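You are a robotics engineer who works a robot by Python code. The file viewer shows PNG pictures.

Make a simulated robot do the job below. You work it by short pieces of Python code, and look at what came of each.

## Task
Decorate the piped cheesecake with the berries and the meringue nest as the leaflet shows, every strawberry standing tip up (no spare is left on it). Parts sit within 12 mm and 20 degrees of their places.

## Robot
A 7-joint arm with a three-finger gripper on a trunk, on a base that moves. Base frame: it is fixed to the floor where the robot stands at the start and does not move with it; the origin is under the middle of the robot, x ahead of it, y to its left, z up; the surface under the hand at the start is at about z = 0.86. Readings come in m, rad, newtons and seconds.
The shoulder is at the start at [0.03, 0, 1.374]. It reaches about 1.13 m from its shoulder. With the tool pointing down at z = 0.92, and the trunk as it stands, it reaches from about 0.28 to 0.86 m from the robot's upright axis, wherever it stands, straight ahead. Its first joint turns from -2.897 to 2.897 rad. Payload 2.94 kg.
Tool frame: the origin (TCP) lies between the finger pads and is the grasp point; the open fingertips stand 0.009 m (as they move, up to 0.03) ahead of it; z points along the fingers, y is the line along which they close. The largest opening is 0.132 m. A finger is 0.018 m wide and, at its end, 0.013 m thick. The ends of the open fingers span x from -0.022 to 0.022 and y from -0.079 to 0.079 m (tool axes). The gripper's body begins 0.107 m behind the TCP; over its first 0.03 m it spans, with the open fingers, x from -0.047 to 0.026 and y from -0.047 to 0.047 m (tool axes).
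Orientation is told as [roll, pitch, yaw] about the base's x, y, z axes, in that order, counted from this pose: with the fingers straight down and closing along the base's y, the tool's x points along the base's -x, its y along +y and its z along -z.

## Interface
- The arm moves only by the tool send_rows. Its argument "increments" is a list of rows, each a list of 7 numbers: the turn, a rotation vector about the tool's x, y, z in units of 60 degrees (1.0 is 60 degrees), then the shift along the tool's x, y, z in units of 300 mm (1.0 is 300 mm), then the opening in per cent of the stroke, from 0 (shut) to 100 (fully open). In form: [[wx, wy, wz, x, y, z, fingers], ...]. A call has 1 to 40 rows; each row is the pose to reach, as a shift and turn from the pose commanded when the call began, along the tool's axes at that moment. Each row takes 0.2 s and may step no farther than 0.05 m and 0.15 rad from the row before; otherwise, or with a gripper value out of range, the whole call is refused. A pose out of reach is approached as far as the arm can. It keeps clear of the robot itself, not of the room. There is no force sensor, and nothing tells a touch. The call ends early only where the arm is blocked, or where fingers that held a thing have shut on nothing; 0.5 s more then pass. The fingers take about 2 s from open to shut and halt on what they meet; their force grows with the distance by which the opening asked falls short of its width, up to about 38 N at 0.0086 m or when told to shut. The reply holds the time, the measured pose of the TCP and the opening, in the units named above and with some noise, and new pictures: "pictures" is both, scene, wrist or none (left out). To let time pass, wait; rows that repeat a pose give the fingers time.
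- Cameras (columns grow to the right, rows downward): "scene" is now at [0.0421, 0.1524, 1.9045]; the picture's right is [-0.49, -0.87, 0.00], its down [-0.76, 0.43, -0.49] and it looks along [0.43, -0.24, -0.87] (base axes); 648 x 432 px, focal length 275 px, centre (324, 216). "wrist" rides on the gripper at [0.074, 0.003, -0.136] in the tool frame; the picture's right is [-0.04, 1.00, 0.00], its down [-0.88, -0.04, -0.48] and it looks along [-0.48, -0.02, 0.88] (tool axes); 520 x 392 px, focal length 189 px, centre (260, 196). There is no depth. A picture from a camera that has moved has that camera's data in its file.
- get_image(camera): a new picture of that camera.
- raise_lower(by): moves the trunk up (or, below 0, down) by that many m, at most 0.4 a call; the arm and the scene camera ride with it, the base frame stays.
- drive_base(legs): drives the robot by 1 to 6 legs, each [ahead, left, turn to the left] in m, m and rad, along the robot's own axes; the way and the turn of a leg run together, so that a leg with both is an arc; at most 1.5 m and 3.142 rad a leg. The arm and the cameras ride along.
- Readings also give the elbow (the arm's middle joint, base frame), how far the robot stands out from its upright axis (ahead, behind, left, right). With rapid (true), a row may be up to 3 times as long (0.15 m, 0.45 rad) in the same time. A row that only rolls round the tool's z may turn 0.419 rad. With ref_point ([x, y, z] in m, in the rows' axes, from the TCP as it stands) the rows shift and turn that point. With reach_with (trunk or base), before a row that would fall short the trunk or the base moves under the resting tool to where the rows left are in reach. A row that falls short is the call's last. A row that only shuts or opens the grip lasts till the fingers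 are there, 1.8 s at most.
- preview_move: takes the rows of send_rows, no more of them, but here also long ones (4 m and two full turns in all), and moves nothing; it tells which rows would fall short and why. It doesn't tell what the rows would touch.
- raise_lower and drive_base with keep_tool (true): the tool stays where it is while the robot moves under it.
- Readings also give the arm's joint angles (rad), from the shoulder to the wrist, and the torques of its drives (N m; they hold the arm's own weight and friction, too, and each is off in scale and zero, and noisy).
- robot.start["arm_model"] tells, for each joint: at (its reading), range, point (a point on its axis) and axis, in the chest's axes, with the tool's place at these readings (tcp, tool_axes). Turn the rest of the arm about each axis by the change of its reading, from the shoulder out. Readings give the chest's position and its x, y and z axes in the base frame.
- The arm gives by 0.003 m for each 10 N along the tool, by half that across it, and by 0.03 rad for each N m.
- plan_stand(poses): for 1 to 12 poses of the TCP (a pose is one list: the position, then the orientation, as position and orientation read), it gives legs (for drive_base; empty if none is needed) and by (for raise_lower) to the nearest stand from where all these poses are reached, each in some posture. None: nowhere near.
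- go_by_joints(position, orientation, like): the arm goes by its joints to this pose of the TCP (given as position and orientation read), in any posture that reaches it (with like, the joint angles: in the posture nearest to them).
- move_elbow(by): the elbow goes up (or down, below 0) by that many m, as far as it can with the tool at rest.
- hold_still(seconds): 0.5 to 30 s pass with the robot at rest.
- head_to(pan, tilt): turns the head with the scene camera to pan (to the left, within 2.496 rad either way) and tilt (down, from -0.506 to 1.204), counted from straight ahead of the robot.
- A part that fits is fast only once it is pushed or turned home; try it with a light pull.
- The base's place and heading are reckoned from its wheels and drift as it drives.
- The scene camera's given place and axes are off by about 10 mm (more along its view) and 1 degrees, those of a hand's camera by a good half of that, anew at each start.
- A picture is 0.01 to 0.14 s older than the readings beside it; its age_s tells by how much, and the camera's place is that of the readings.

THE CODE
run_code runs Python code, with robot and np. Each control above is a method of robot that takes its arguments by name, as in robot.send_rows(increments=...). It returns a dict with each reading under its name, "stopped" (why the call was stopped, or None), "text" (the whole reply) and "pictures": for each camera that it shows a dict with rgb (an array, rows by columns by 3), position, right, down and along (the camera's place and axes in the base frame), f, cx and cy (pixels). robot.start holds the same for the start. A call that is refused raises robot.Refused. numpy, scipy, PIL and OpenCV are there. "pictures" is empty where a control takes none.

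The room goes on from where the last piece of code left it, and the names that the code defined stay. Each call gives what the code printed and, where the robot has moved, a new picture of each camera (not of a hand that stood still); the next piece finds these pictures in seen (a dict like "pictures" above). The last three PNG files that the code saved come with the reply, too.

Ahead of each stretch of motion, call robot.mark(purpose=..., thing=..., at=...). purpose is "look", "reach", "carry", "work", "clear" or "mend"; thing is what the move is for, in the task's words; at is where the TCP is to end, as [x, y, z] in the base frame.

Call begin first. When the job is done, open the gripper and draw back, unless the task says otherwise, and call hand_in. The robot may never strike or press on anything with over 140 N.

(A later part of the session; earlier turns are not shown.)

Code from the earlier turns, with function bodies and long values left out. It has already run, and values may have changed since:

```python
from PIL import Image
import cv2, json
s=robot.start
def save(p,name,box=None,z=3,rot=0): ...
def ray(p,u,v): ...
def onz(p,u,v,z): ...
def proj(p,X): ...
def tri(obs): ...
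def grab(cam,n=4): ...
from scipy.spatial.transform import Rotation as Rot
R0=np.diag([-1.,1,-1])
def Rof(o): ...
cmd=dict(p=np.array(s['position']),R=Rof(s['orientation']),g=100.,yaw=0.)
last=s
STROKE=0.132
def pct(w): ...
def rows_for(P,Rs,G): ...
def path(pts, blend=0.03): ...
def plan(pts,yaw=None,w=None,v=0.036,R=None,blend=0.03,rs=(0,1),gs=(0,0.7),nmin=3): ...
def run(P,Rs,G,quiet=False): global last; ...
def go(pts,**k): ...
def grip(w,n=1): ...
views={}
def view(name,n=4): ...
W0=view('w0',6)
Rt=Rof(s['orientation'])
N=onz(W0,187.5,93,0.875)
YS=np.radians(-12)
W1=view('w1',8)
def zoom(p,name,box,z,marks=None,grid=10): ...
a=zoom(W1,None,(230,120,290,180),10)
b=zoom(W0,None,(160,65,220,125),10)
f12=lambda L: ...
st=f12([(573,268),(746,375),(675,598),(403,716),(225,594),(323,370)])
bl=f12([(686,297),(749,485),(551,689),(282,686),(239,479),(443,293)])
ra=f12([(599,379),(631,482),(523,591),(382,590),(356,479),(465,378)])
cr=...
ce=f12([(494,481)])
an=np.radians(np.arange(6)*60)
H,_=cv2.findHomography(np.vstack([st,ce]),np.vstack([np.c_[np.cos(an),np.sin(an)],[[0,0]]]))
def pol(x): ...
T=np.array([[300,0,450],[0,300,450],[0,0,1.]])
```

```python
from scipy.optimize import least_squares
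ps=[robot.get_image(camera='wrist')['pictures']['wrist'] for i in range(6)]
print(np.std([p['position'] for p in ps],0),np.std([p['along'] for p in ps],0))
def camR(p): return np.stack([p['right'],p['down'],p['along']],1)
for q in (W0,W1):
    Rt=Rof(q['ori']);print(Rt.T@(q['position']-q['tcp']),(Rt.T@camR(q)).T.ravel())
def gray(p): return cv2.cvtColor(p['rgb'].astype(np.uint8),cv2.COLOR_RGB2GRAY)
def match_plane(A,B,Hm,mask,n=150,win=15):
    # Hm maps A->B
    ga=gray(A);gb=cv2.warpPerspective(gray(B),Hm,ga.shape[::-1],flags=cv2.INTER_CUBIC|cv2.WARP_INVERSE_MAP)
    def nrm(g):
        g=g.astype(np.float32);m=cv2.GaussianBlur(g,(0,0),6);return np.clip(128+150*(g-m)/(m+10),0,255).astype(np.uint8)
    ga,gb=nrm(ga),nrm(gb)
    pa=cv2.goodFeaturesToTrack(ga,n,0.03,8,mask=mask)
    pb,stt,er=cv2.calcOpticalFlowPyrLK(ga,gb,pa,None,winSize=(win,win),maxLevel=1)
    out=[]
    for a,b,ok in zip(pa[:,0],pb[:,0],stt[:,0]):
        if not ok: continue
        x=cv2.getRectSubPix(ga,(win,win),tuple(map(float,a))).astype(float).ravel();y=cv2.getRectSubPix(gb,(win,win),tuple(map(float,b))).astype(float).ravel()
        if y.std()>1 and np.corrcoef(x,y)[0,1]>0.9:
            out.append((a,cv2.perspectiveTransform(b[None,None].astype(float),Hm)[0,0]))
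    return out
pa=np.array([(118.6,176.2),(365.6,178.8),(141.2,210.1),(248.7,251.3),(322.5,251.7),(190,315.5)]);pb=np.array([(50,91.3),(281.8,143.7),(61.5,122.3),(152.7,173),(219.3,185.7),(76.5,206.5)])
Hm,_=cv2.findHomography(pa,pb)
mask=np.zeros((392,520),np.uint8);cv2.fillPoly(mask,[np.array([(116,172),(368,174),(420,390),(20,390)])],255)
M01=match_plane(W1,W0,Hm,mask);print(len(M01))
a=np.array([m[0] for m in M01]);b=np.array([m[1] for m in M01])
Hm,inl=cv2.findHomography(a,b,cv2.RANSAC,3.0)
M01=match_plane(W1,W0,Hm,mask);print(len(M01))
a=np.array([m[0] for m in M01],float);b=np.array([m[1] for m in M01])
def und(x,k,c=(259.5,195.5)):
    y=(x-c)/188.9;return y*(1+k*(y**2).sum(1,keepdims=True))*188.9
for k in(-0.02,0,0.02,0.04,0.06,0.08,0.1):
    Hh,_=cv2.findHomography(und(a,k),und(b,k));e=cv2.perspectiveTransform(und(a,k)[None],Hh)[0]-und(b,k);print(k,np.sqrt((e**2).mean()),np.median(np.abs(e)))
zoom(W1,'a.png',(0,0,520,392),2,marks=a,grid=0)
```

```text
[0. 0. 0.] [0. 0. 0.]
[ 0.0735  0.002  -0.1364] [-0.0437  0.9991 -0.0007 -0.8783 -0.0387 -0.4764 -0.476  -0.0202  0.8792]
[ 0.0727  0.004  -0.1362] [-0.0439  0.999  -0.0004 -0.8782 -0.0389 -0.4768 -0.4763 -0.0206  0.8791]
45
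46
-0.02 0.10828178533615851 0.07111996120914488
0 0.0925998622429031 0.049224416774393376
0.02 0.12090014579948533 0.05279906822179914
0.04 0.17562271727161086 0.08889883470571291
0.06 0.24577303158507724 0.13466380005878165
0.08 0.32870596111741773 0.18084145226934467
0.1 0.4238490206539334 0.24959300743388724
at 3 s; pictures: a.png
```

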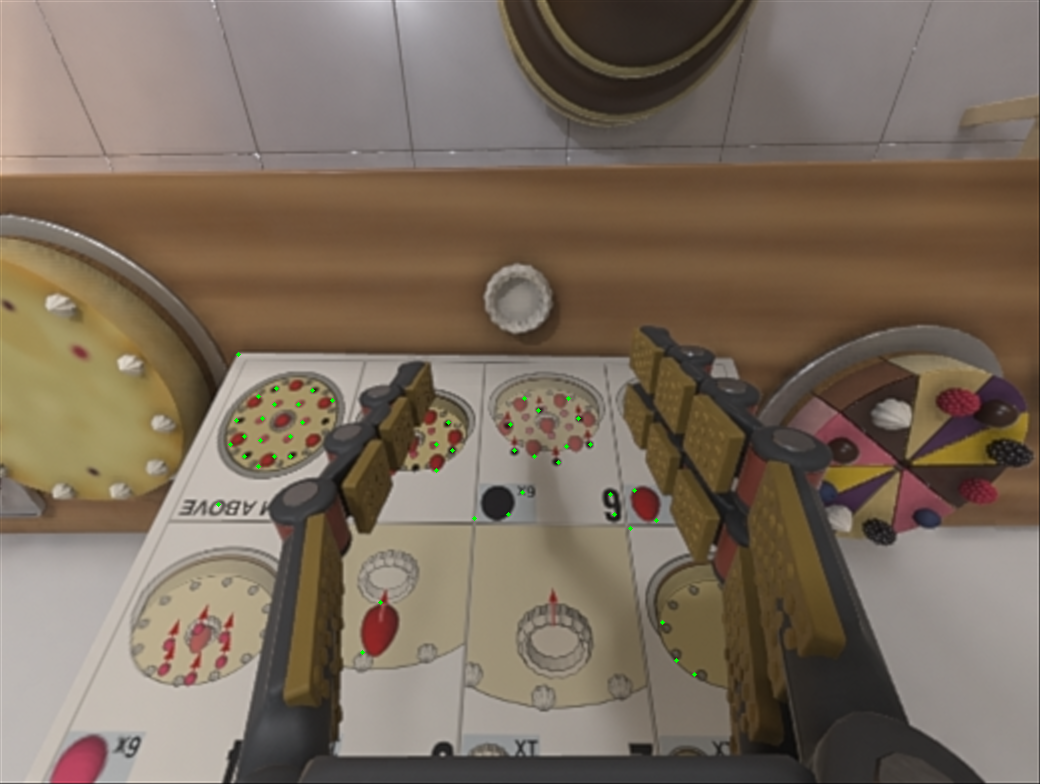

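```python
MT=np.array([0.0736,0.003,-0.1362])
MR=Rot.from_matrix(np.array([[-0.0438,0.999,-0.0005],[-0.8782,-0.0388,-0.4766],[-0.4762,-0.0204,0.8791]]).T).as_matrix()
def toolpose(q):
    Rc=Rot.from_matrix(camR(q)).as_matrix();R=Rc@MR.T;return q['position']-R@MT,R
tracks=[[('w1',*x),('w0',*y)] for x,y in zip(a,b)]
fobs={'w0':(0.1316,[(180.2,190.6),(184.6,209),(354,172),(350.6,189),(347.4,202.6),(344.6,219)]),
      'w1':(0.0849,[(215,181.3),(217.2,197.5),(316.7,165),(314.7,180.8),(313.3,192.2),(311.8,206.7)])}
def camtool(h):
    Rc=MR@Rot.from_rotvec(h[3:6]).as_matrix()
    return dict(position=MT+MR@h[:3],right=Rc[:,0],down=Rc[:,1],along=Rc[:,2],f=188.9*(1+h[6]),cx=259.5,cy=195.5)
def cal(q,h=None,dp=None):
    h=HE if h is None else h
    t,R=toolpose(q);c=camtool(h)
    if dp is not None: t=t+dp[:3];R=Rot.from_rotvec(dp[3:]).as_matrix()@R
    o=dict(c);o['position']=t+R@c['position']
    for k in('right','down','along'):o[k]=R@c[k]
    o['rgb']=q['rgb'];return o
def trif(obs):
    A=np.zeros((3,3));b_=np.zeros(3)
    for p,u,v in obs:
        o,d=ray(p,u,v);M=np.eye(3)-np.outer(d,d);A+=M;b_+=M@o
    X=np.linalg.solve(A,b_);return X,np.concatenate([proj(p,X)-[u,v] for p,u,v in obs])
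def fpts(w,z,hw,hw2): return np.array([(hw2,-w/2,z),(-hw2,-w/2,z),(0.013+hw,w/2,z),(0.013-hw,w/2,z),(-0.013+hw,w/2,z),(-0.013-hw,w/2,z)])
def res(x,fw=1,sp=1):
    h=x[:7];C={'w0':cal(views['w0'],h),'w1':cal(views['w1'],h,x[7:13])}
    r=[trif([(C[n],u,v) for n,u,v in t])[1]/0.2 for t in tracks]
    c=camtool(h)
    for n,z in(('w0',0.009),('w1',x[13])):
        r.append(fw*(proj(c,fpts(fobs[n][0],z,x[14],x[15]))-fobs[n][1]).ravel()/1.0)
    r+= [h[:3]/[0.005,0.005,0.01],h[3:6]/0.01,[h[6]/0.01],x[7:10]/0.0005/sp,x[10:13]/0.001/sp]
    return np.concatenate(r)
for fw,sp in((1,1),(0.01,1),(1,0.01),(0.01,0.01)):
    o=least_squares(res,np.r_[np.zeros(13),0.025,0.008,0.008],x_scale=0.01,args=(fw,sp));HE=o.x[:7]
    print(fw,sp,o.cost,o.x)
    c0,c1=cal(views['w0']),cal(views['w1'],None,o.x[7:13])
    print(' nest rim',tri([(c1,258.5,149),(c0,185.5,92.2)]),'\n BR',tri([(c1,118.6,176.2),(c0,50,91.3)]),'\n BL',tri([(c1,365.6,178.8),(c0,281.8,143.7)]))
```

```text
1 1 7.821140226190839 [-0.0046 -0.0066  0.0131 -0.0011  0.0015 -0.016   0.0032 -0.0003  0.0002
  0.0001  0.0002  0.0001 -0.0002  0.0266  0.0073  0.0082]
 nest rim (array([ 0.4206, -0.3258,  0.8755]), [array([-0.2,  0.4]), array([ 0.3, -0.3])]) 
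 BR (array([ 0.4128, -0.5677,  0.8631]), [array([ 0.2, -0.1]), array([-0.2,  0.1])]) 
 BL (array([ 0.5143, -0.161 ,  0.865 ]), [array([ 0.1, -0.1]), array([-0.1,  0.1])])
0.01 1 3.367985849527295 [-0.0049 -0.0017 -0.0033 -0.0017  0.0023 -0.0136 -0.0004 -0.0002  0.0001
  0.0001  0.0003  0.     -0.0002  0.0146  0.0078  0.0087]
 nest rim (array([ 0.4168, -0.3249,  0.8944]), [array([-0.2,  0.4]), array([ 0.2, -0.3])]) 
 BR (array([ 0.4085, -0.5658,  0.8816]), [array([ 0.2, -0.1]), array([-0.2,  0.1])]) 
 BL (array([ 0.5103, -0.1608,  0.8842]), [array([ 0.1, -0.1]), array([-0.1,  0.1])])
1 0.01 8.240649650262172 [-0.0048 -0.0065  0.0131 -0.0005  0.0028 -0.0178  0.0031 -0.      0.
  0.      0.      0.     -0.      0.0266  0.0073  0.0082]
 nest rim (array([ 0.4208, -0.3259,  0.8756]), [array([-0.2,  0.4]), array([ 0.2, -0.3])]) 
 BR (array([ 0.4135, -0.5675,  0.8635]), [array([ 0.2, -0.1]), array([-0.2,  0.1])]) 
 BL (array([ 0.5142, -0.1609,  0.8649]), [array([ 0.1, -0.1]), array([-0.1,  0.1])])
0.01 0.01 3.636823120463394 [-0.0057 -0.0017 -0.0033 -0.0003  0.004  -0.0147 -0.0001 -0.      0.
  0.      0.     -0.     -0.      0.0152  0.0078  0.0087]
 nest rim (array([ 0.4165, -0.3253,  0.8943]), [array([-0.2,  0.4]), array([ 0.2, -0.3])]) 
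 BR (array([ 0.4087, -0.5658,  0.8816]), [array([ 0.2, -0.1]), array([-0.2,  0.1])]) 
 BL (array([ 0.5098, -0.161 ,  0.8841]), [array([ 0.1, -0.1]), array([-0.1,  0.1])])
at 3 s; pictures: none, as the robot has not moved
```

```python
o=least_squares(res,np.r_[np.zeros(13),0.025,0.008,0.008],x_scale=0.01,args=(1,0.5));HE=o.x[:7]
robot.mark(purpose='reach',thing='meringue nest',at=[0.4207,-0.3258,0.895])
go([[0.4207,-0.3258,0.935]],w=0.068)
W2=view('w2',4);print(toolpose(W2))
c2=cal(W2)
zoom(W2,'a.png',(170,130,370,260),6,marks=[proj(c2,[0.4207,-0.3258,0.8755])]+list(proj(camtool(HE),fpts(W2['open'],0.029,0.0073,0.0082))))
```

```text
t 4.1 n 5 pos [0.4201, -0.3253, 0.9332] err [-0.6  0.5 -1.8] ori [0.001, 0.003, -0.208] open 0.068 j [0.698, 0.545, 0.749, 1.55, 0.01, 0.298, -0.501]
(array([ 0.4202, -0.3255,  0.9333]), array([[-0.9783,  0.2071, -0.0034],
       [ 0.2071,  0.9783,  0.0051],
       [ 0.0044,  0.0043, -1.    ]]))
at 4 s; pictures: scene, wrist, a.png
```

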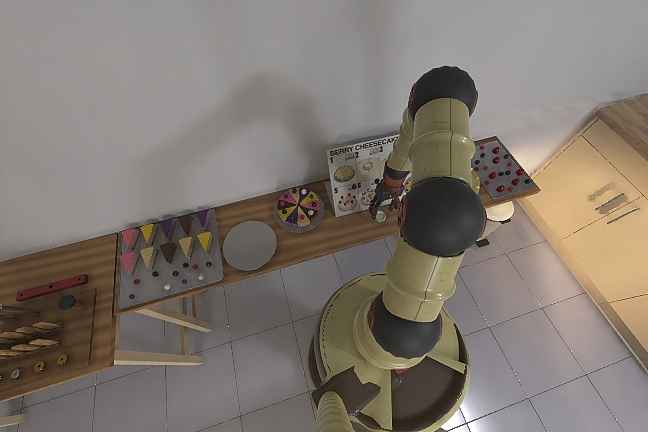

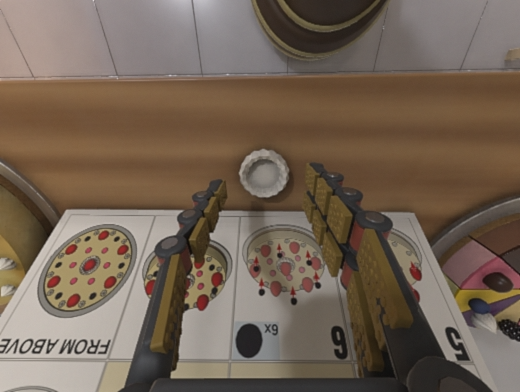

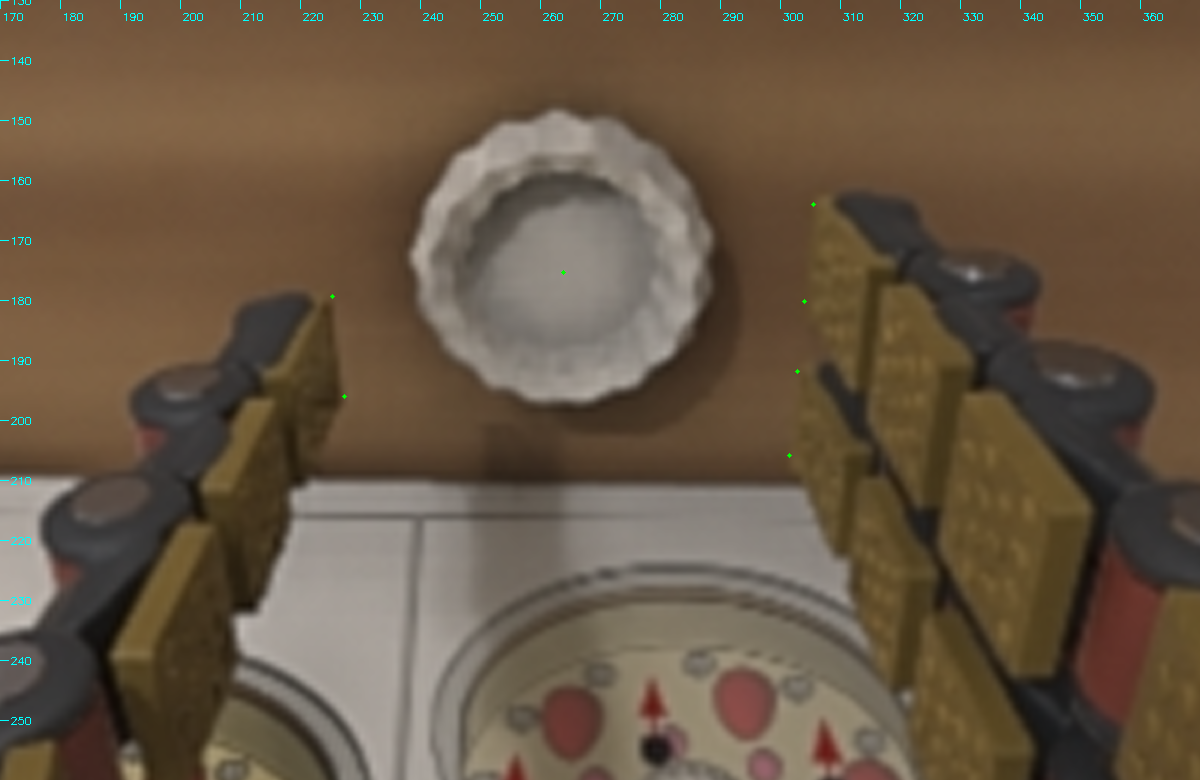

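```python
def planeH(A,B,X0,nrm):
    uv=np.array([(150,190),(360,190),(380,350),(100,350),(260,260)],float);out=[]
    for u,v in uv:
        o_,d=ray(A,u,v);X=o_+d*((X0-o_)@nrm)/(d@nrm);out.append(proj(B,X))
    return cv2.findHomography(uv,np.array(out))[0]
C={n:cal(views[n]) for n in views}
XP=np.array([trif([(C[n],u,v) for n,u,v in t])[0] for t in tracks]);X0=XP.mean(0);nl=np.linalg.svd(XP-X0)[2][2];print(X0,nl)
mask=np.zeros((392,520),np.uint8);cv2.fillPoly(mask,[np.array([(116,172),(368,174),(420,390),(20,390)])],255)
M12=match_plane(W1,W2,planeH(C['w1'],C['w2'],X0,nl),mask);print(len(M12))
mask0=np.zeros((392,520),np.uint8);cv2.fillPoly(mask0,[np.array([(48,86),(286,140),(270,330),(0,300),(0,130)])],255)
uv=np.array([proj(C['w0'],x) for x in XP]);uv2=np.array([proj(C['w2'],x) for x in XP])
M02=match_plane(W0,W2,cv2.findHomography(uv,uv2)[0],mask0);print(len(M02))
tracks+= [[('w1',*x),('w2',*y)] for x,y in M12]+[[('w0',*x),('w2',*y)] for x,y in M02]
fobs['w2']=(0.068,[(225,179.3),(227,196),(306.2,163.5),(304.5,179.5),(303.3,191.3),(302,205.5)])
def BA(names,tracks,fobs,sp=0.5,show=True):
    fn=list(fobs)
    def res(x):
        h=x[:7];dp=x[9:9+6*len(names)].reshape(-1,6);zs=x[9+6*len(names):]
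        C={n:cal(views[n],h,d) for n,d in zip(names,dp)}
        r=[trif([(C[n],u,v) for n,u,v in t])[1]/0.2 for t in tracks]
        c=camtool(h)
        for n,z in zip(fn,zs):
            r.append((proj(c,fpts(fobs[n][0],z,x[7],x[8]))-fobs[n][1]).ravel()/0.7)
        r+=[[(zs[0]-0.009)/0.0005],h[:3]/[0.005,0.005,0.01],h[3:6]/0.01,[h[6]/0.005],(dp/np.array([0.0005]*3+[0.001]*3)/sp).ravel()]
        return np.concatenate(r)
    o=least_squares(res,np.r_[HE,0.0073,0.008,np.zeros(6*len(names)),[0.009]+[0.028]*(len(fn)-1)],x_scale=0.01,loss='soft_l1',f_scale=2)
    dp=o.x[9:9+6*len(names)].reshape(-1,6)
    print('cost',o.cost,len(o.fun),'HE',o.x[:9],'\ndp',dp*1000,'\nztip',o.x[9+6*len(names):])
    return o.x[:7],dict(zip(names,dp))
HE,DP=BA(['w0','w1','w2'],tracks,fobs)
C={n:cal(views[n],None,DP[n]) for n in DP}
print('nest rim',tri([(C['w1'],258.5,149),(C['w0'],185.5,92.2),(C['w2'],263.3,174.3)]))
print('nest outline',tri([(C['w1'],258.8,149),(C['w0'],187.3,92.7),(C['w2'],263.5,172.7)]))
print('BR',tri([(C['w1'],118.6,176.2),(C['w0'],50,91.3),(C['w2'],66,208.7)]))
print(np.linalg.norm(onz(C['w2'],238.3,172,0.871)-onz(C['w2'],288.7,172,0.871)))
zoom(W2,'a.png',(25,200,150,330),8)
```

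```text
[ 0.4995 -0.4129  0.947 ] [ 0.8429 -0.2119 -0.4945]
39
38
cost 34.207222904556566 554 HE [-0.004  -0.0067  0.0125 -0.0024 -0.0022 -0.0155  0.0082  0.0072  0.0082] 
dp [[ 0.1751  0.1257 -0.0499  0.1623 -0.3306  0.3533]
 [-0.576  -0.1824 -0.1699  0.1274  0.234  -0.6271]
 [ 0.2344  0.0497  0.2321 -0.2481  0.1109  0.2408]] 
ztip [0.0089 0.0263 0.029 ]
nest rim (array([ 0.4214, -0.3267,  0.8726]), [array([-0.1,  0.4]), array([ 0.4, -0.4]), array([-0.3,  0.3])])
nest outline (array([ 0.4226, -0.3266,  0.8657]), [array([-0.1, -0.1]), array([ 0.2, -0.1]), array([-0.2,  0.4])])
BR (array([ 0.4132, -0.5708,  0.8605]), [array([ 0.2, -0.1]), array([-0.4, -0. ]), array([ 0.2, -0. ])])
0.05210087704851748
at 4 s; pictures: a.png
```

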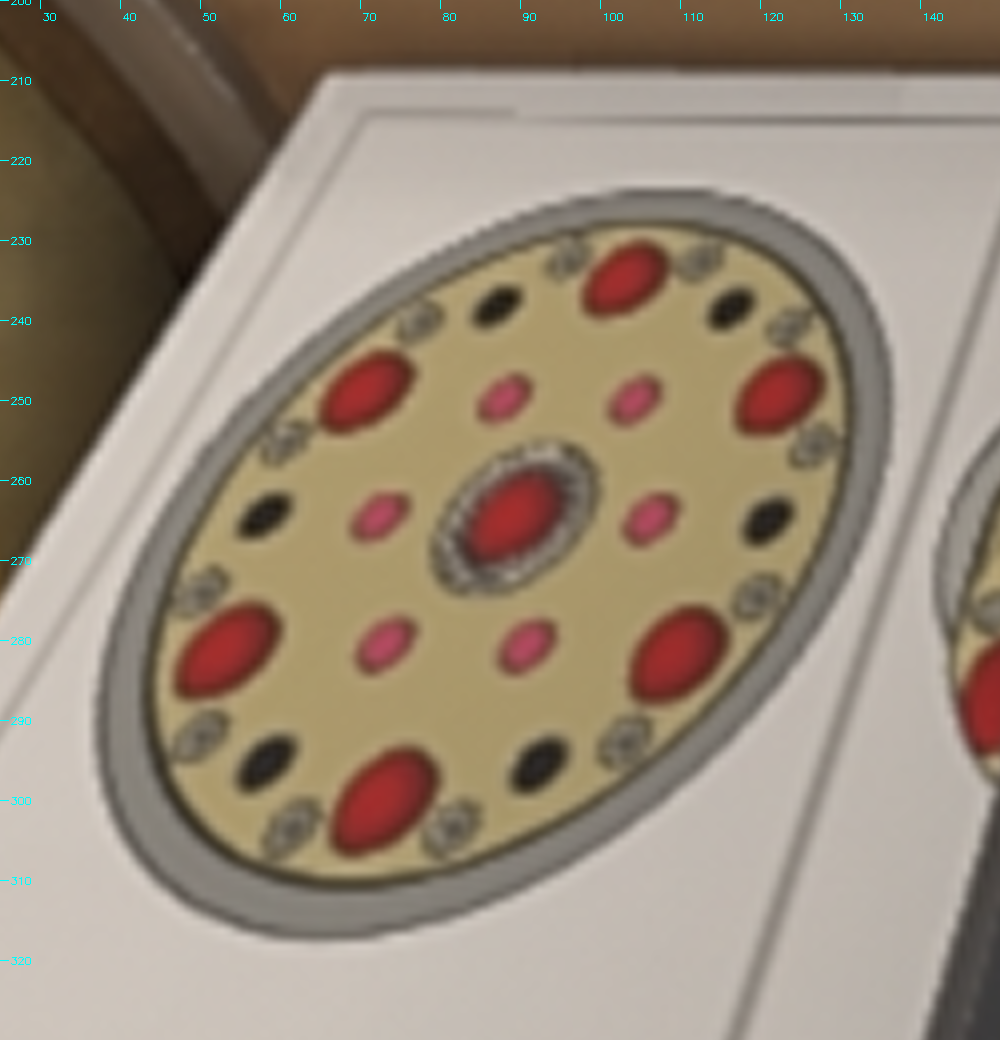

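```python
robot.mark(purpose='reach',thing='meringue nest',at=[0.422,-0.3266,0.893])
go([[0.4225,-0.3269,0.8945]],w=0.064)
r=grip(0.047)
W3=view('w3',3);print(toolpose(W3)[0])
zoom(W3,'a.png',(170,130,370,260),6,marks=list(proj(camtool(HE),fpts(W3['open'],0.030,0.0073,0.0082))))
c1=C['w1']
for z in(0.905,0.915,0.925):
    Pc=np.array([onz(c1,u,v,z) for u,v in[(31,153),(65.5,182.3),(82,211.7),(78.3,233.5),(60,245.3),(31.3,245.5)]])
    A_=np.c_[2*Pc[:,:2],np.ones(6)];sol=np.linalg.lstsq(A_,(Pc[:,:2]**2).sum(1),rcond=None)[0];print(z,sol[:2],np.sqrt(sol[2]+sol[:2]@sol[:2]),np.linalg.norm(np.diff(Pc,axis=0),axis=1)/0.5176)
Pc=np.array([onz(c1,u,v,0.864) for u,v in[(0,107),(40,116.5),(80,141),(110,177)]])
A_=np.c_[2*Pc[:,:2],np.ones(4)];sol=np.linalg.lstsq(A_,(Pc[:,:2]**2).sum(1),rcond=None)[0];print('plate',sol[:2],np.sqrt(sol[2]+sol[:2]@sol[:2]))
print('edge',onz(c1,0,87.5,0.86),onz(c1,519,80.5,0.86),'back',onz(c1,0,266,0.86),onz(c1,519,263,0.86))
```

```text
t 5.2 n 3 pos [0.4215, -0.3279, 0.8943] err [-1.  -1.  -0.2] ori [0.003, -0.005, -0.207] open 0.0645 j [0.7, 0.625, 0.766, 1.494, 0.019, 0.25, -0.511]
t 6.1 n 1 pos [0.4209, -0.3267, 0.8938] err [-1.6  0.2 -0.7] ori [0.003, -0.003, -0.207] open 0.0498 j [0.702, 0.628, 0.764, 1.491, 0.019, 0.251, -0.511]
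[ 0.4211 -0.3273  0.8939]
0.905 [ 0.397  -0.7156] 0.10108613190546256 [0.099  0.1008 0.1012 0.1025 0.1009]
0.915 [ 0.3951 -0.6996] 0.09714747051259473 [0.0951 0.0968 0.0972 0.0985 0.097 ]
0.925 [ 0.3931 -0.6837] 0.09320880911972637 [0.0913 0.0929 0.0933 0.0945 0.0931]
plate [ 0.3946 -0.7029] 0.12078331063864055
edge [ 0.257  -0.6548  0.86  ] [0.4164 0.037  0.86  ] back [ 0.546  -0.9631  0.86  ] [0.8068 0.1741 0.86  ]
at 6 s; pictures: scene, wrist, a.png
```

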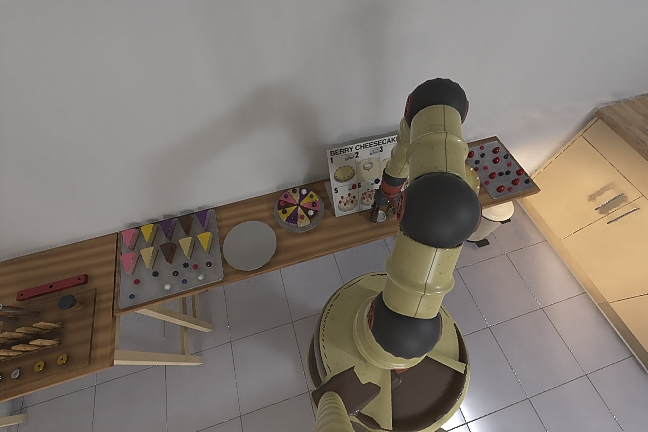

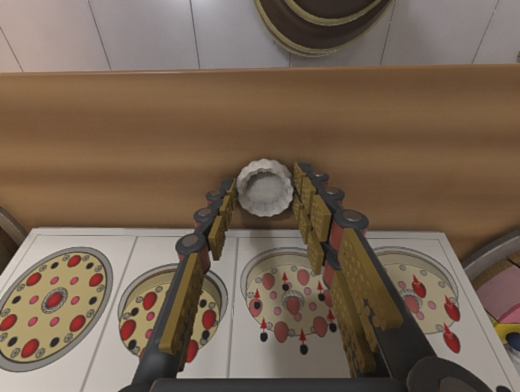

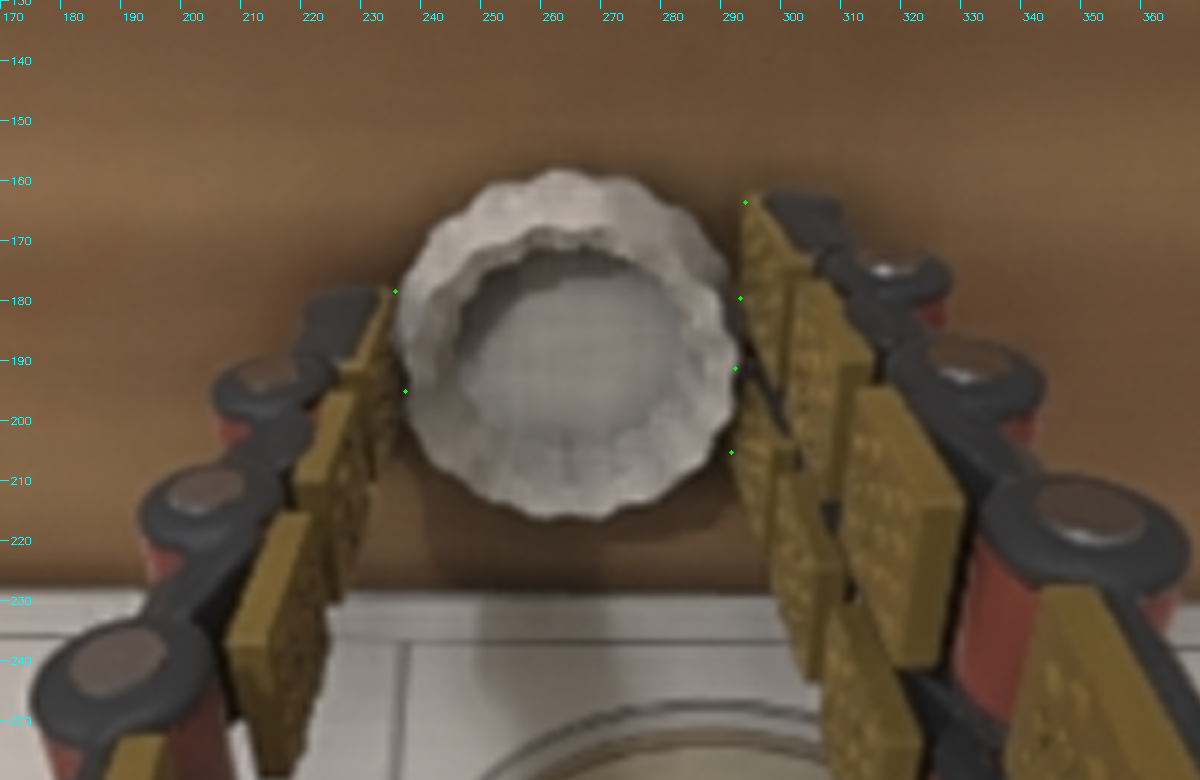

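```python
nv=np.array([0.9745,-0.2245,0]);tv=np.array([0.2245,0.9745,0])
robot.mark(purpose='carry',thing='meringue nest',at=[0.395,-0.703,0.945])
go([cmd['p']+[0,0,0.05],cmd['p']+[0,0,0.15]+0.028*nv])
d=0.03*nv-0.373*tv
r=robot.drive_base(legs=[[float(d[0]),float(d[1]),0]]);last=r;print(r['text'])
W4=view('w4',4);tp,Rp=toolpose(W4);print(tp,Rp)
zoom(W4,'a.png',(110,50,410,290),4)
```

```text
t 7.9 n 7 pos [0.4506, -0.3337, 1.0456] err [ 0.8 -0.5  1.1] ori [0.003, -0.003, -0.207] open 0.0498 j [0.675, 0.382, 0.658, 1.604, 0.009, 0.49, -0.475]
clock: 10.9
position: [0.3961, -0.6964, 1.0449]
orientation: [0.003, -0.003, -0.207]
opening: 0.0498
joint angles: [0.672, 0.379, 0.658, 1.607, 0.009, 0.49, -0.473]
joint torques: [0.21, -27.28, -21.74, -9.48, 0.18, -0.01, 0.06]
elbow: [0.2084, -0.5501, 1.6612]
trunk travel left (down, up): [-0.438, 0.102]
robot x, y, heading: [-0.0543, -0.3637, 0.003]
stands out: [0.516, 0.278, 0.27, 0.397]
chest position: [-0.0492, -0.3669, 1.3729]
chest axes: [[1.0, -0.0008, -0.004], [0.0008, 1.0, 0.0014], [0.004, -0.0014, 1.0]]
head pan, tilt: [-0.517, 1.052]
[ 0.3967 -0.6971  1.0456] [[-0.9786  0.2057  0.0011]
 [ 0.2057  0.9786  0.0003]
 [-0.001   0.0005 -1.    ]]
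at 11 s; pictures: scene, wrist, a.png
```

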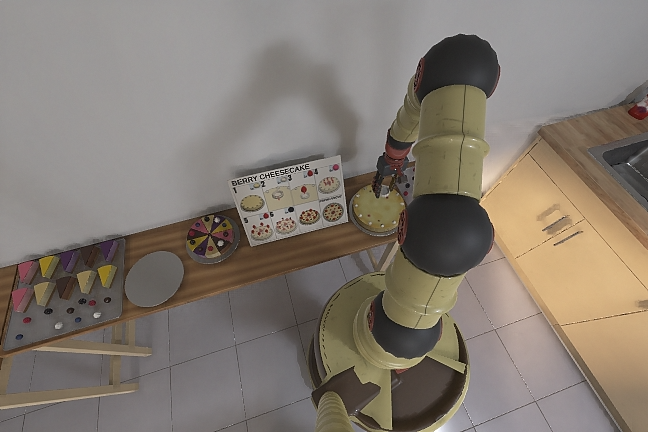

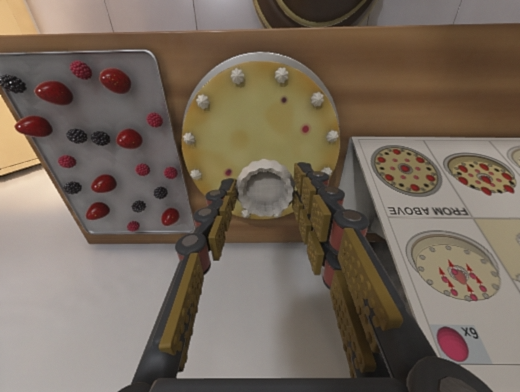

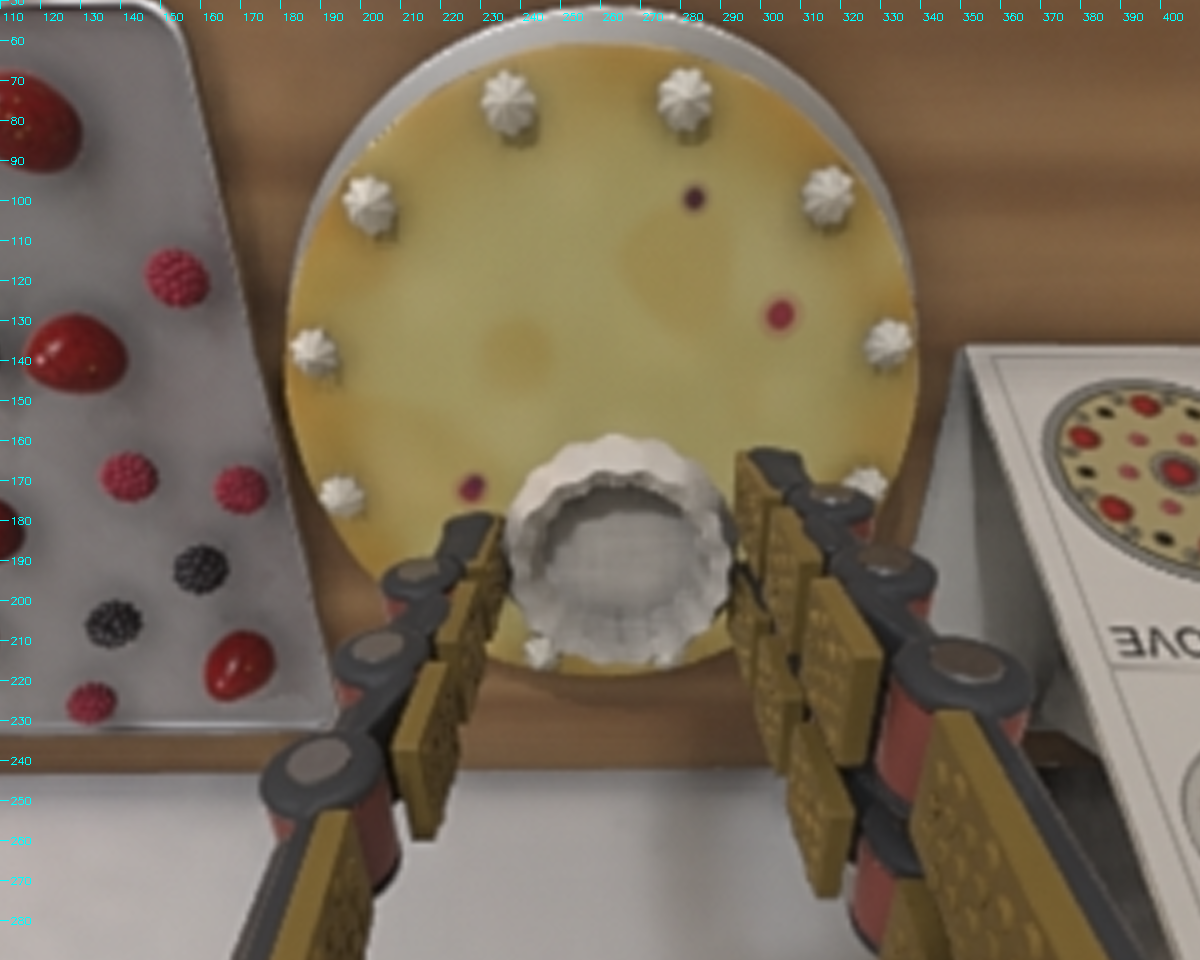

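```python
cmd['p']=tp.copy();cmd['R']=Rot.from_euler('z',0.003).as_matrix()@cmd['R']
c4=cal(W4);c1=C['w1']
def blob(q,u,v,rad=6,sign=-1,ch=1):
    a=q['rgb'][...,ch]
    for it in range(3):
        yy,xx=np.mgrid[:392,:520];rr=np.hypot(xx-u,yy-v)
        bg=np.median(a[(rr>rad)&(rr<rad+2)]);w=np.clip(sign*(a-bg),0,None)*(rr<=rad);w=np.clip(w-0.3*w.max(),0,None)
        u,v=(w*xx).sum()/w.sum(),(w*yy).sum()/w.sum()
    return u,v
ST={'red':{'w1':blob(W1,39.7,175.7,8),'w4':blob(W4,305,128.7)},'dark':{'w1':(3.3,152.4),'w4':blob(W4,283.5,99.6)}}
for k in ST: print(k,ST[k],tri([(c1,*ST[k]['w1']),(c4,*ST[k]['w4'])]))
print('BR',onz(c4,351.5,136.3,0.8605))
dots4=np.array([(509,104),(685,101),(828,197),(889,344),(342,496),(315,351),(370,205)])/4+[110,50]
def circ(P):
    A_=np.c_[2*P[:,:2],np.ones(len(P))];sol=np.linalg.lstsq(A_,(P[:,:2]**2).sum(1),rcond=None)[0];R=np.sqrt(sol[2]+sol[:2]@sol[:2]);d=P[:,:2]-sol[:2]
    return sol[:2],R,np.hypot(*d.T)-R,np.degrees(np.arctan2(d[:,1],d[:,0]))
print(circ(np.array([onz(c4,u,v,0.914) for u,v in dots4])))
edge4=np.array([(600,43),(286,350),(919,350),(600,675),(352,560),(380,135),(820,130)])/4+[110,50]
print(circ(np.array([onz(c4,u,v,0.908) for u,v in edge4])))
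zoom(W4,'a.png',(0,40,200,250),5)
```

```text
red {'w1': (np.float64(39.82143469170923), np.float64(175.97799636700142)), 'w4': (np.float64(305.05746892438873), np.float64(128.7174694033962))} (array([ 0.3771, -0.6378,  0.9101]), [array([0.5, 1. ]), array([-0.1, -1.2])])
dark {'w1': (3.3, 152.4), 'w4': (np.float64(283.5687853722246), np.float64(99.60274270787984))} (array([ 0.3371, -0.6587,  0.9103]), [array([1.1, 1.4]), array([-0.2, -1.8])])
BR [ 0.4175 -0.5601  0.8605]
(array([ 0.3995, -0.7022]), np.float64(0.09661702581888544), array([-0.    , -0.0001, -0.    ,  0.0001, -0.0001,  0.0001,  0.0001]), array([-177.851 ,  152.3412,  122.3781,   92.6309,  -87.9138, -118.3952,
       -147.8041]))
(array([ 0.4   , -0.7028]), np.float64(0.10833885765109147), array([ 0.0001, -0.0006,  0.0002, -0.0007,  0.0012, -0.0003,  0.0001]), array([ 166.4593, -116.6909,   89.4712,  -13.6352,  -73.916 , -156.6523,
        130.0766]))
at 11 s; pictures: a.png
```

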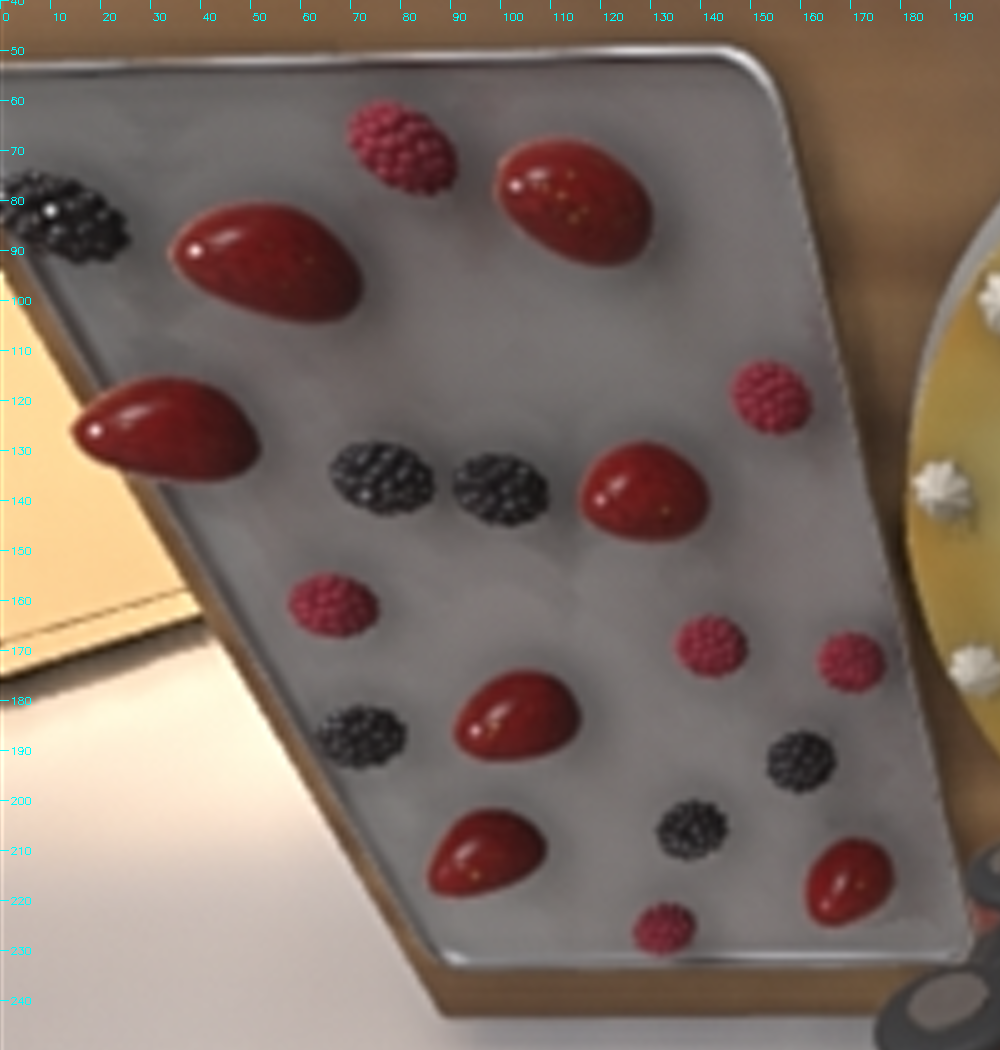

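```python
robot.mark(purpose='carry',thing='meringue nest',at=[0.4005,-0.7028,0.94])
go([[0.4005,-0.7032,0.966]])
W5=view('w5',4);print(toolpose(W5));c5=cal(W5)
ST['p']={'w4':blob(W4,228,171.8,5)}
for k in ST:
    g=proj(c5,onz(c4,*ST[k]['w4'],0.906));ST[k]['w5']=blob(W5,*g,8);print(k,g,ST[k]['w5'],tri([(c5,*ST[k]['w5']),(c4,*ST[k]['w4'])]))
zoom(W5,'a.png',(110,30,410,290),4,marks=[proj(c5,onz(c4,u,v,0.912)) for u,v in dots4])
```

```text
t 12.1 n 4 pos [0.4011, -0.7041, 0.9663] err [ 0.6 -0.9  0.3] ori [0.003, -0.003, -0.208] open 0.0498 j [0.679, 0.534, 0.698, 1.51, 0.012, 0.394, -0.482]
(array([ 0.4011, -0.7032,  0.9667]), array([[-0.9784,  0.2069,  0.0021],
       [ 0.2069,  0.9784,  0.0007],
       [-0.0019,  0.0011, -1.    ]]))
red [327.8943 136.7029] (np.float64(329.3576083995222), np.float64(136.23845449909535)) (array([ 0.3774, -0.6385,  0.9145]), [array([-0.2,  0.4]), array([ 0.1, -0.3])])
dark [299.0645  95.4535] (np.float64(300.66134317923627), np.float64(94.80619155815783)) (array([ 0.3382, -0.6601,  0.9231]), [array([0. , 0.1]), array([-0. , -0.1])])
p [220.9435 194.0089] (np.float64(223.15444287729196), np.float64(195.44957686882933)) (array([ 0.4117, -0.7512,  0.9138]), [array([-1.3, -0.2]), array([0.9, 0.2])])
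at 12 s; pictures: scene, wrist, a.png
```

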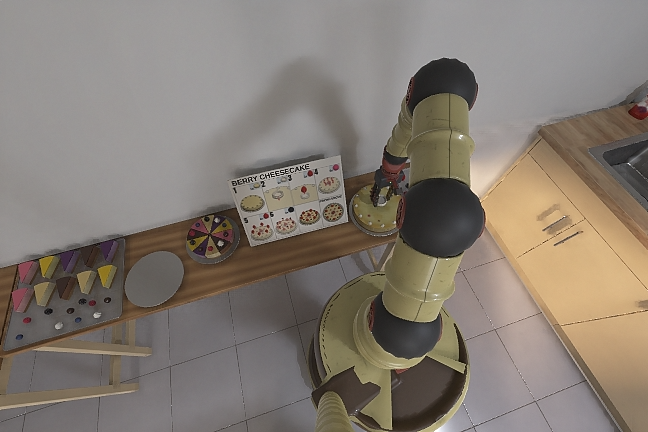

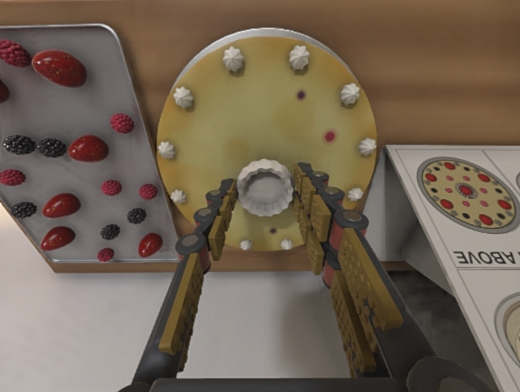

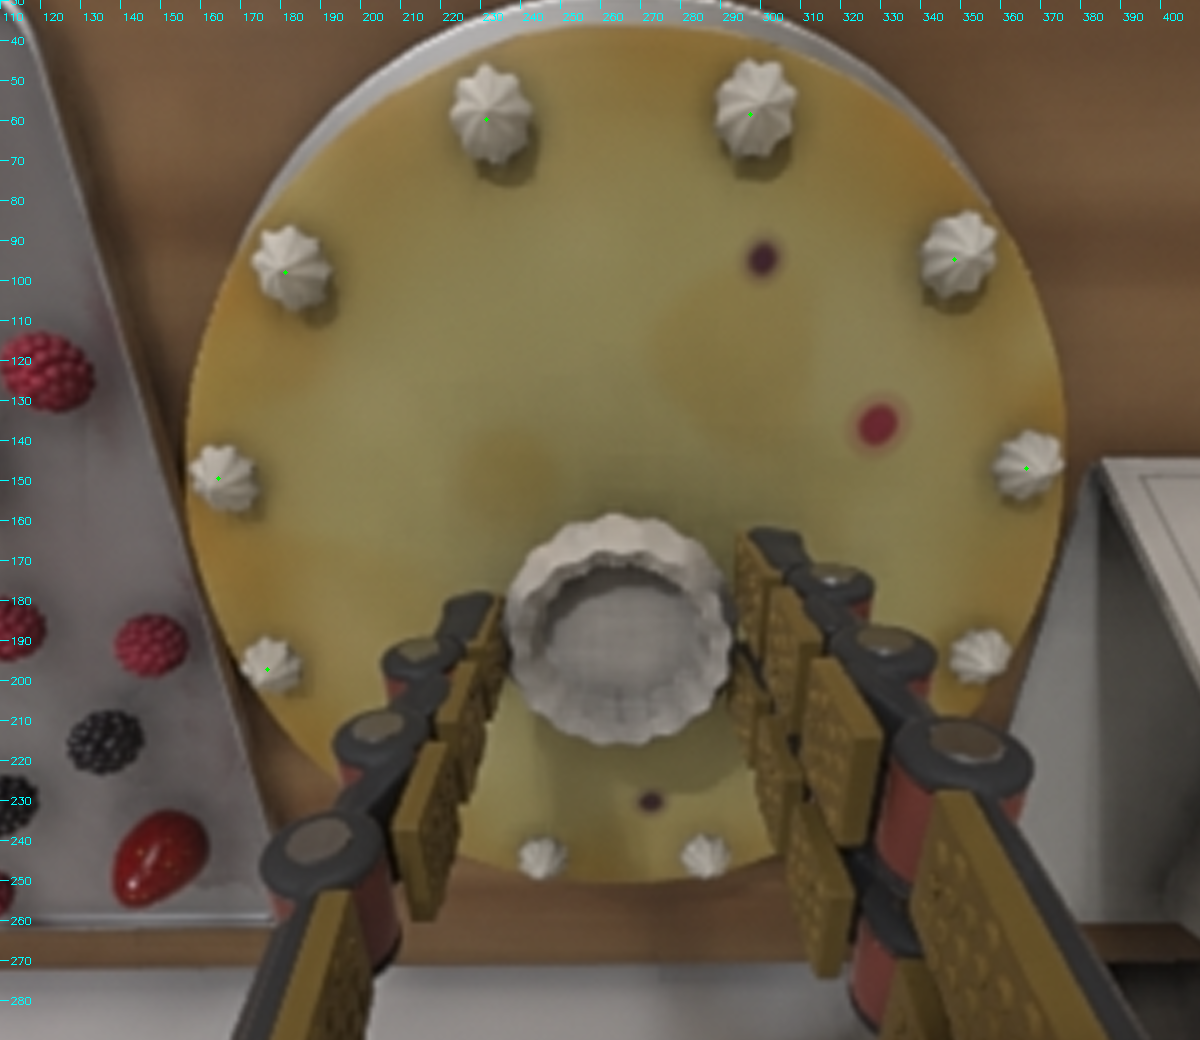

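```python
dots5=np.array([(491,114),(756,108),(959,254),(1028,465),(271,665),(224,478),(292,268),(980,656),(706,857),(543,858)])/4+[110,30]
def dotc(q,u,v,rad):
    a=q['rgb'];w0=a[...,2]/(a[...,1]+1)
    yy,xx=np.mgrid[:392,:520]
    for i in range(3):
        rr=np.hypot(xx-u,yy-v);w=np.clip((w0-0.68)/0.12,0,1)*(rr<rad)*(a[...,0]>a[...,2]*1.04)
        u,v=(w*xx).sum()/w.sum(),(w*yy).sum()/w.sum()
    return u,v
edge5=np.array([(620,25),(186,440),(1066,420),(620,882),(280,725),(330,140),(920,135)])/4+[110,30]
for z in (0.900,0.905,0.91,0.915,0.92):
    a_=circ(np.array([onz(c4,u,v,z) for u,v in dots4]));b_=circ(np.array([onz(c5,u,v,z) for u,v in dots5[:7]]));b2=circ(np.array([onz(c5,u,v,z) for u,v in dots5]))
    e4=circ(np.array([onz(c4,u,v,z) for u,v in edge4[:4]]));e5=circ(np.array([onz(c5,u,v,z) for u,v in edge5[:4]]))
    print(z,a_[:2],b_[:2],b2[:2],'| edge',e4[:2],e5[:2],'stain',np.linalg.norm(onz(c4,*ST['red']['w4'],z)-onz(c4,*ST['dark']['w4'],z)),np.linalg.norm(onz(c5,*ST['red']['w5'],z)-onz(c5,*ST['dark']['w5'],z)))
print(b2)
mask=np.zeros((392,520),np.uint8);cv2.fillPoly(mask,[np.array([(352,134),(519,134),(519,380),(440,360)])],255)
Hh=cv2.findHomography(np.array([proj(c4,x+[0.004,0.011,0]) for x in XP]),np.array([proj(c5,x+[0.004,0.011,0]) for x in XP]))[0]
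M45=match_plane(W4,W5,Hh,mask);print(len(M45))
t45=[[('w4',*x),('w5',*y)] for x,y in M45]+[[('w4',*ST[k]['w4']),('w5',*ST[k]['w5'])] for k in('red','dark')]+[[('w4',*x),('w5',*y)] for x,y in zip(dots4,dots5)]
HE2,DP=BA(['w0','w1','w2','w4','w5'],tracks+t45,fobs,sp=1)
c4b,c5b=cal(W4,HE2,DP['w4']),cal(W5,HE2,DP['w5'])
for t in t45[-9:]: print(tri([(c4b,*t[0][1:]),(c5b,*t[1][1:])]))
print('BR',tri([(c4b,351.3,136.2),(c5b,384.3,144.5)]))
```

```text
0.9 (array([ 0.4036, -0.7033]), np.float64(0.10195247065322963)) (array([ 0.4038, -0.7019]), np.float64(0.10340130312757624)) (array([ 0.404, -0.702]), np.float64(0.10347798393909266)) | edge (array([ 0.402 , -0.7029]), np.float64(0.1113719406913154)) (array([ 0.4026, -0.7018]), np.float64(0.11229679084315608)) stain 0.04659830597341546 0.04708732204801265
0.905 (array([ 0.4021, -0.7029]), np.float64(0.10004695464096196)) (array([ 0.4018, -0.7016]), np.float64(0.10066026030447009)) (array([ 0.402 , -0.7016]), np.float64(0.10073490840091141)) | edge (array([ 0.4005, -0.7025]), np.float64(0.1092903725356438)) (array([ 0.4006, -0.7015]), np.float64(0.10931993945649117)) stain 0.04572737251189338 0.045839094392703145
0.91 (array([ 0.4006, -0.7025]), np.float64(0.09814143862869687)) (array([ 0.3998, -0.7012]), np.float64(0.09791921748136677)) (array([ 0.4   , -0.7013]), np.float64(0.09799183286272918)) | edge (array([ 0.3991, -0.7021]), np.float64(0.10720880437996205)) (array([ 0.3987, -0.7011]), np.float64(0.10634308806983046)) stain 0.04485643905037133 0.04459086673739374
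0.915 (array([ 0.3992, -0.7021]), np.float64(0.0962359226164328)) (array([ 0.3978, -0.7009]), np.float64(0.09517817465826302)) (array([ 0.398, -0.701]), np.float64(0.09524875732454877)) | edge (array([ 0.3976, -0.7018]), np.float64(0.10512723622428961)) (array([ 0.3967, -0.7008]), np.float64(0.10336623668316683)) stain 0.043985505588849345 0.04334263908208434
0.92 (array([ 0.3977, -0.7017]), np.float64(0.09433040660417039)) (array([ 0.3958, -0.7006]), np.float64(0.092437131835157)) (array([ 0.396 , -0.7006]), np.float64(0.09250568178636374)) | edge (array([ 0.3962, -0.7014]), np.float64(0.1030456680686125)) (array([ 0.3948, -0.7005]), np.float64(0.10038938529649832)) stain 0.043114572127327354 0.04209441142677483
(array([ 0.396 , -0.7006]), np.float64(0.09250568178636374), array([ 0.0001,  0.0002,  0.0001, -0.0001, -0.    , -0.0001, -0.0002,
       -0.0002,  0.0002,  0.    ]), array([-177.8394,  152.2092,  122.3407,   92.4688,  -87.8644, -117.8277,
       -147.8308,   62.5024,    2.3577,  -27.5677]))
22
cost 36.17486965681047 690 HE [-0.0042 -0.0066  0.0131 -0.0018 -0.0009 -0.015   0.0042  0.0072  0.0082] 
dp [[ 0.2881  0.1171 -0.0088  0.1611 -0.8873  0.4799]
 [-0.4482 -0.2612 -0.3186  0.1337  0.4    -0.7772]
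 [ 0.1333  0.1377  0.3289 -0.3078  0.3949  0.3571]
 [-0.1144  0.4809 -0.0451  0.0259 -0.3367 -0.0686]
 [ 0.1144 -0.4809  0.0451  0.1121  0.375   0.0735]] 
ztip [0.0089 0.0263 0.029 ]
(array([ 0.3788, -0.6368,  0.9083]), [array([-0.,  0.]), array([ 0., -0.])])
(array([ 0.3389, -0.6581,  0.9093]), [array([0. , 0.1]), array([-0. , -0.1])])
(array([ 0.3028, -0.7051,  0.915 ]), [array([ 0., -0.]), array([-0.,  0.])])
(array([ 0.3137, -0.6569,  0.9151]), [array([-0.1, -0.1]), array([0.1, 0.1])])
(array([ 0.3476, -0.6191,  0.9109]), [array([-0. , -0.2]), array([-0. ,  0.2])])
(array([ 0.3964, -0.6031,  0.9085]), [array([-0.,  0.]), array([ 0., -0.])])
(array([ 0.4045, -0.8008,  0.9081]), [array([-0., -0.]), array([0.1, 0. ])])
(array([ 0.3538, -0.7878,  0.911 ]), [array([0.1, 0.2]), array([-0.2, -0.3])])
(array([ 0.3171, -0.7551,  0.9067]), [array([ 0. , -0.1]), array([-0. ,  0.1])])
BR (array([ 0.4183, -0.558 ,  0.8569]), [array([-0. ,  0.1]), array([ 0.1, -0.2])])
at 12 s; pictures: none, as the robot has not moved
```

```python
HE=HE2;ct=camtool(HE)
off=onz(ct,264.6,187.4,0.027);print('nest in tool',off)
tp,Rp=toolpose(W5)
tgt=np.array([0.4005,-0.7018,0.9395])-Rp@np.r_[off[:2],0]
robot.mark(purpose='carry',thing='meringue nest',at=list(map(float,tgt)))
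go([tgt+(cmd['p']-tp)])
W6=view('w6',3);print(toolpose(W6)[0])
robot.mark(purpose='clear',thing='meringue nest',at=[float(tgt[0]),float(tgt[1]),1.03])
grip(0.062)
W7=view('w7',3);print(toolpose(W7)[0])
Image.fromarray(np.hstack([zoom(W6,None,(215,140,315,240),6),zoom(W7,None,(215,140,315,240),6)])).save('a.png')
```

```text
nest in tool [ 0.0005 -0.0001  0.027 ]
t 12.9 n 3 pos [0.4002, -0.7031, 0.9411] err [-0.2 -1.3  2.3] ori [0.003, -0.003, -0.208] open 0.0498 j [0.677, 0.583, 0.71, 1.48, 0.01, 0.361, -0.478]
[ 0.3988 -0.7038  0.9418]
t 13.9 n 1 pos [0.3989, -0.7019, 0.939] err [-1.5 -0.1  0.2] ori [0.003, -0.003, -0.208] open 0.062 j [0.675, 0.585, 0.714, 1.48, 0.01, 0.356, -0.476]
[ 0.3997 -0.7025  0.9395]
at 14 s; pictures: scene, wrist, a.png
```

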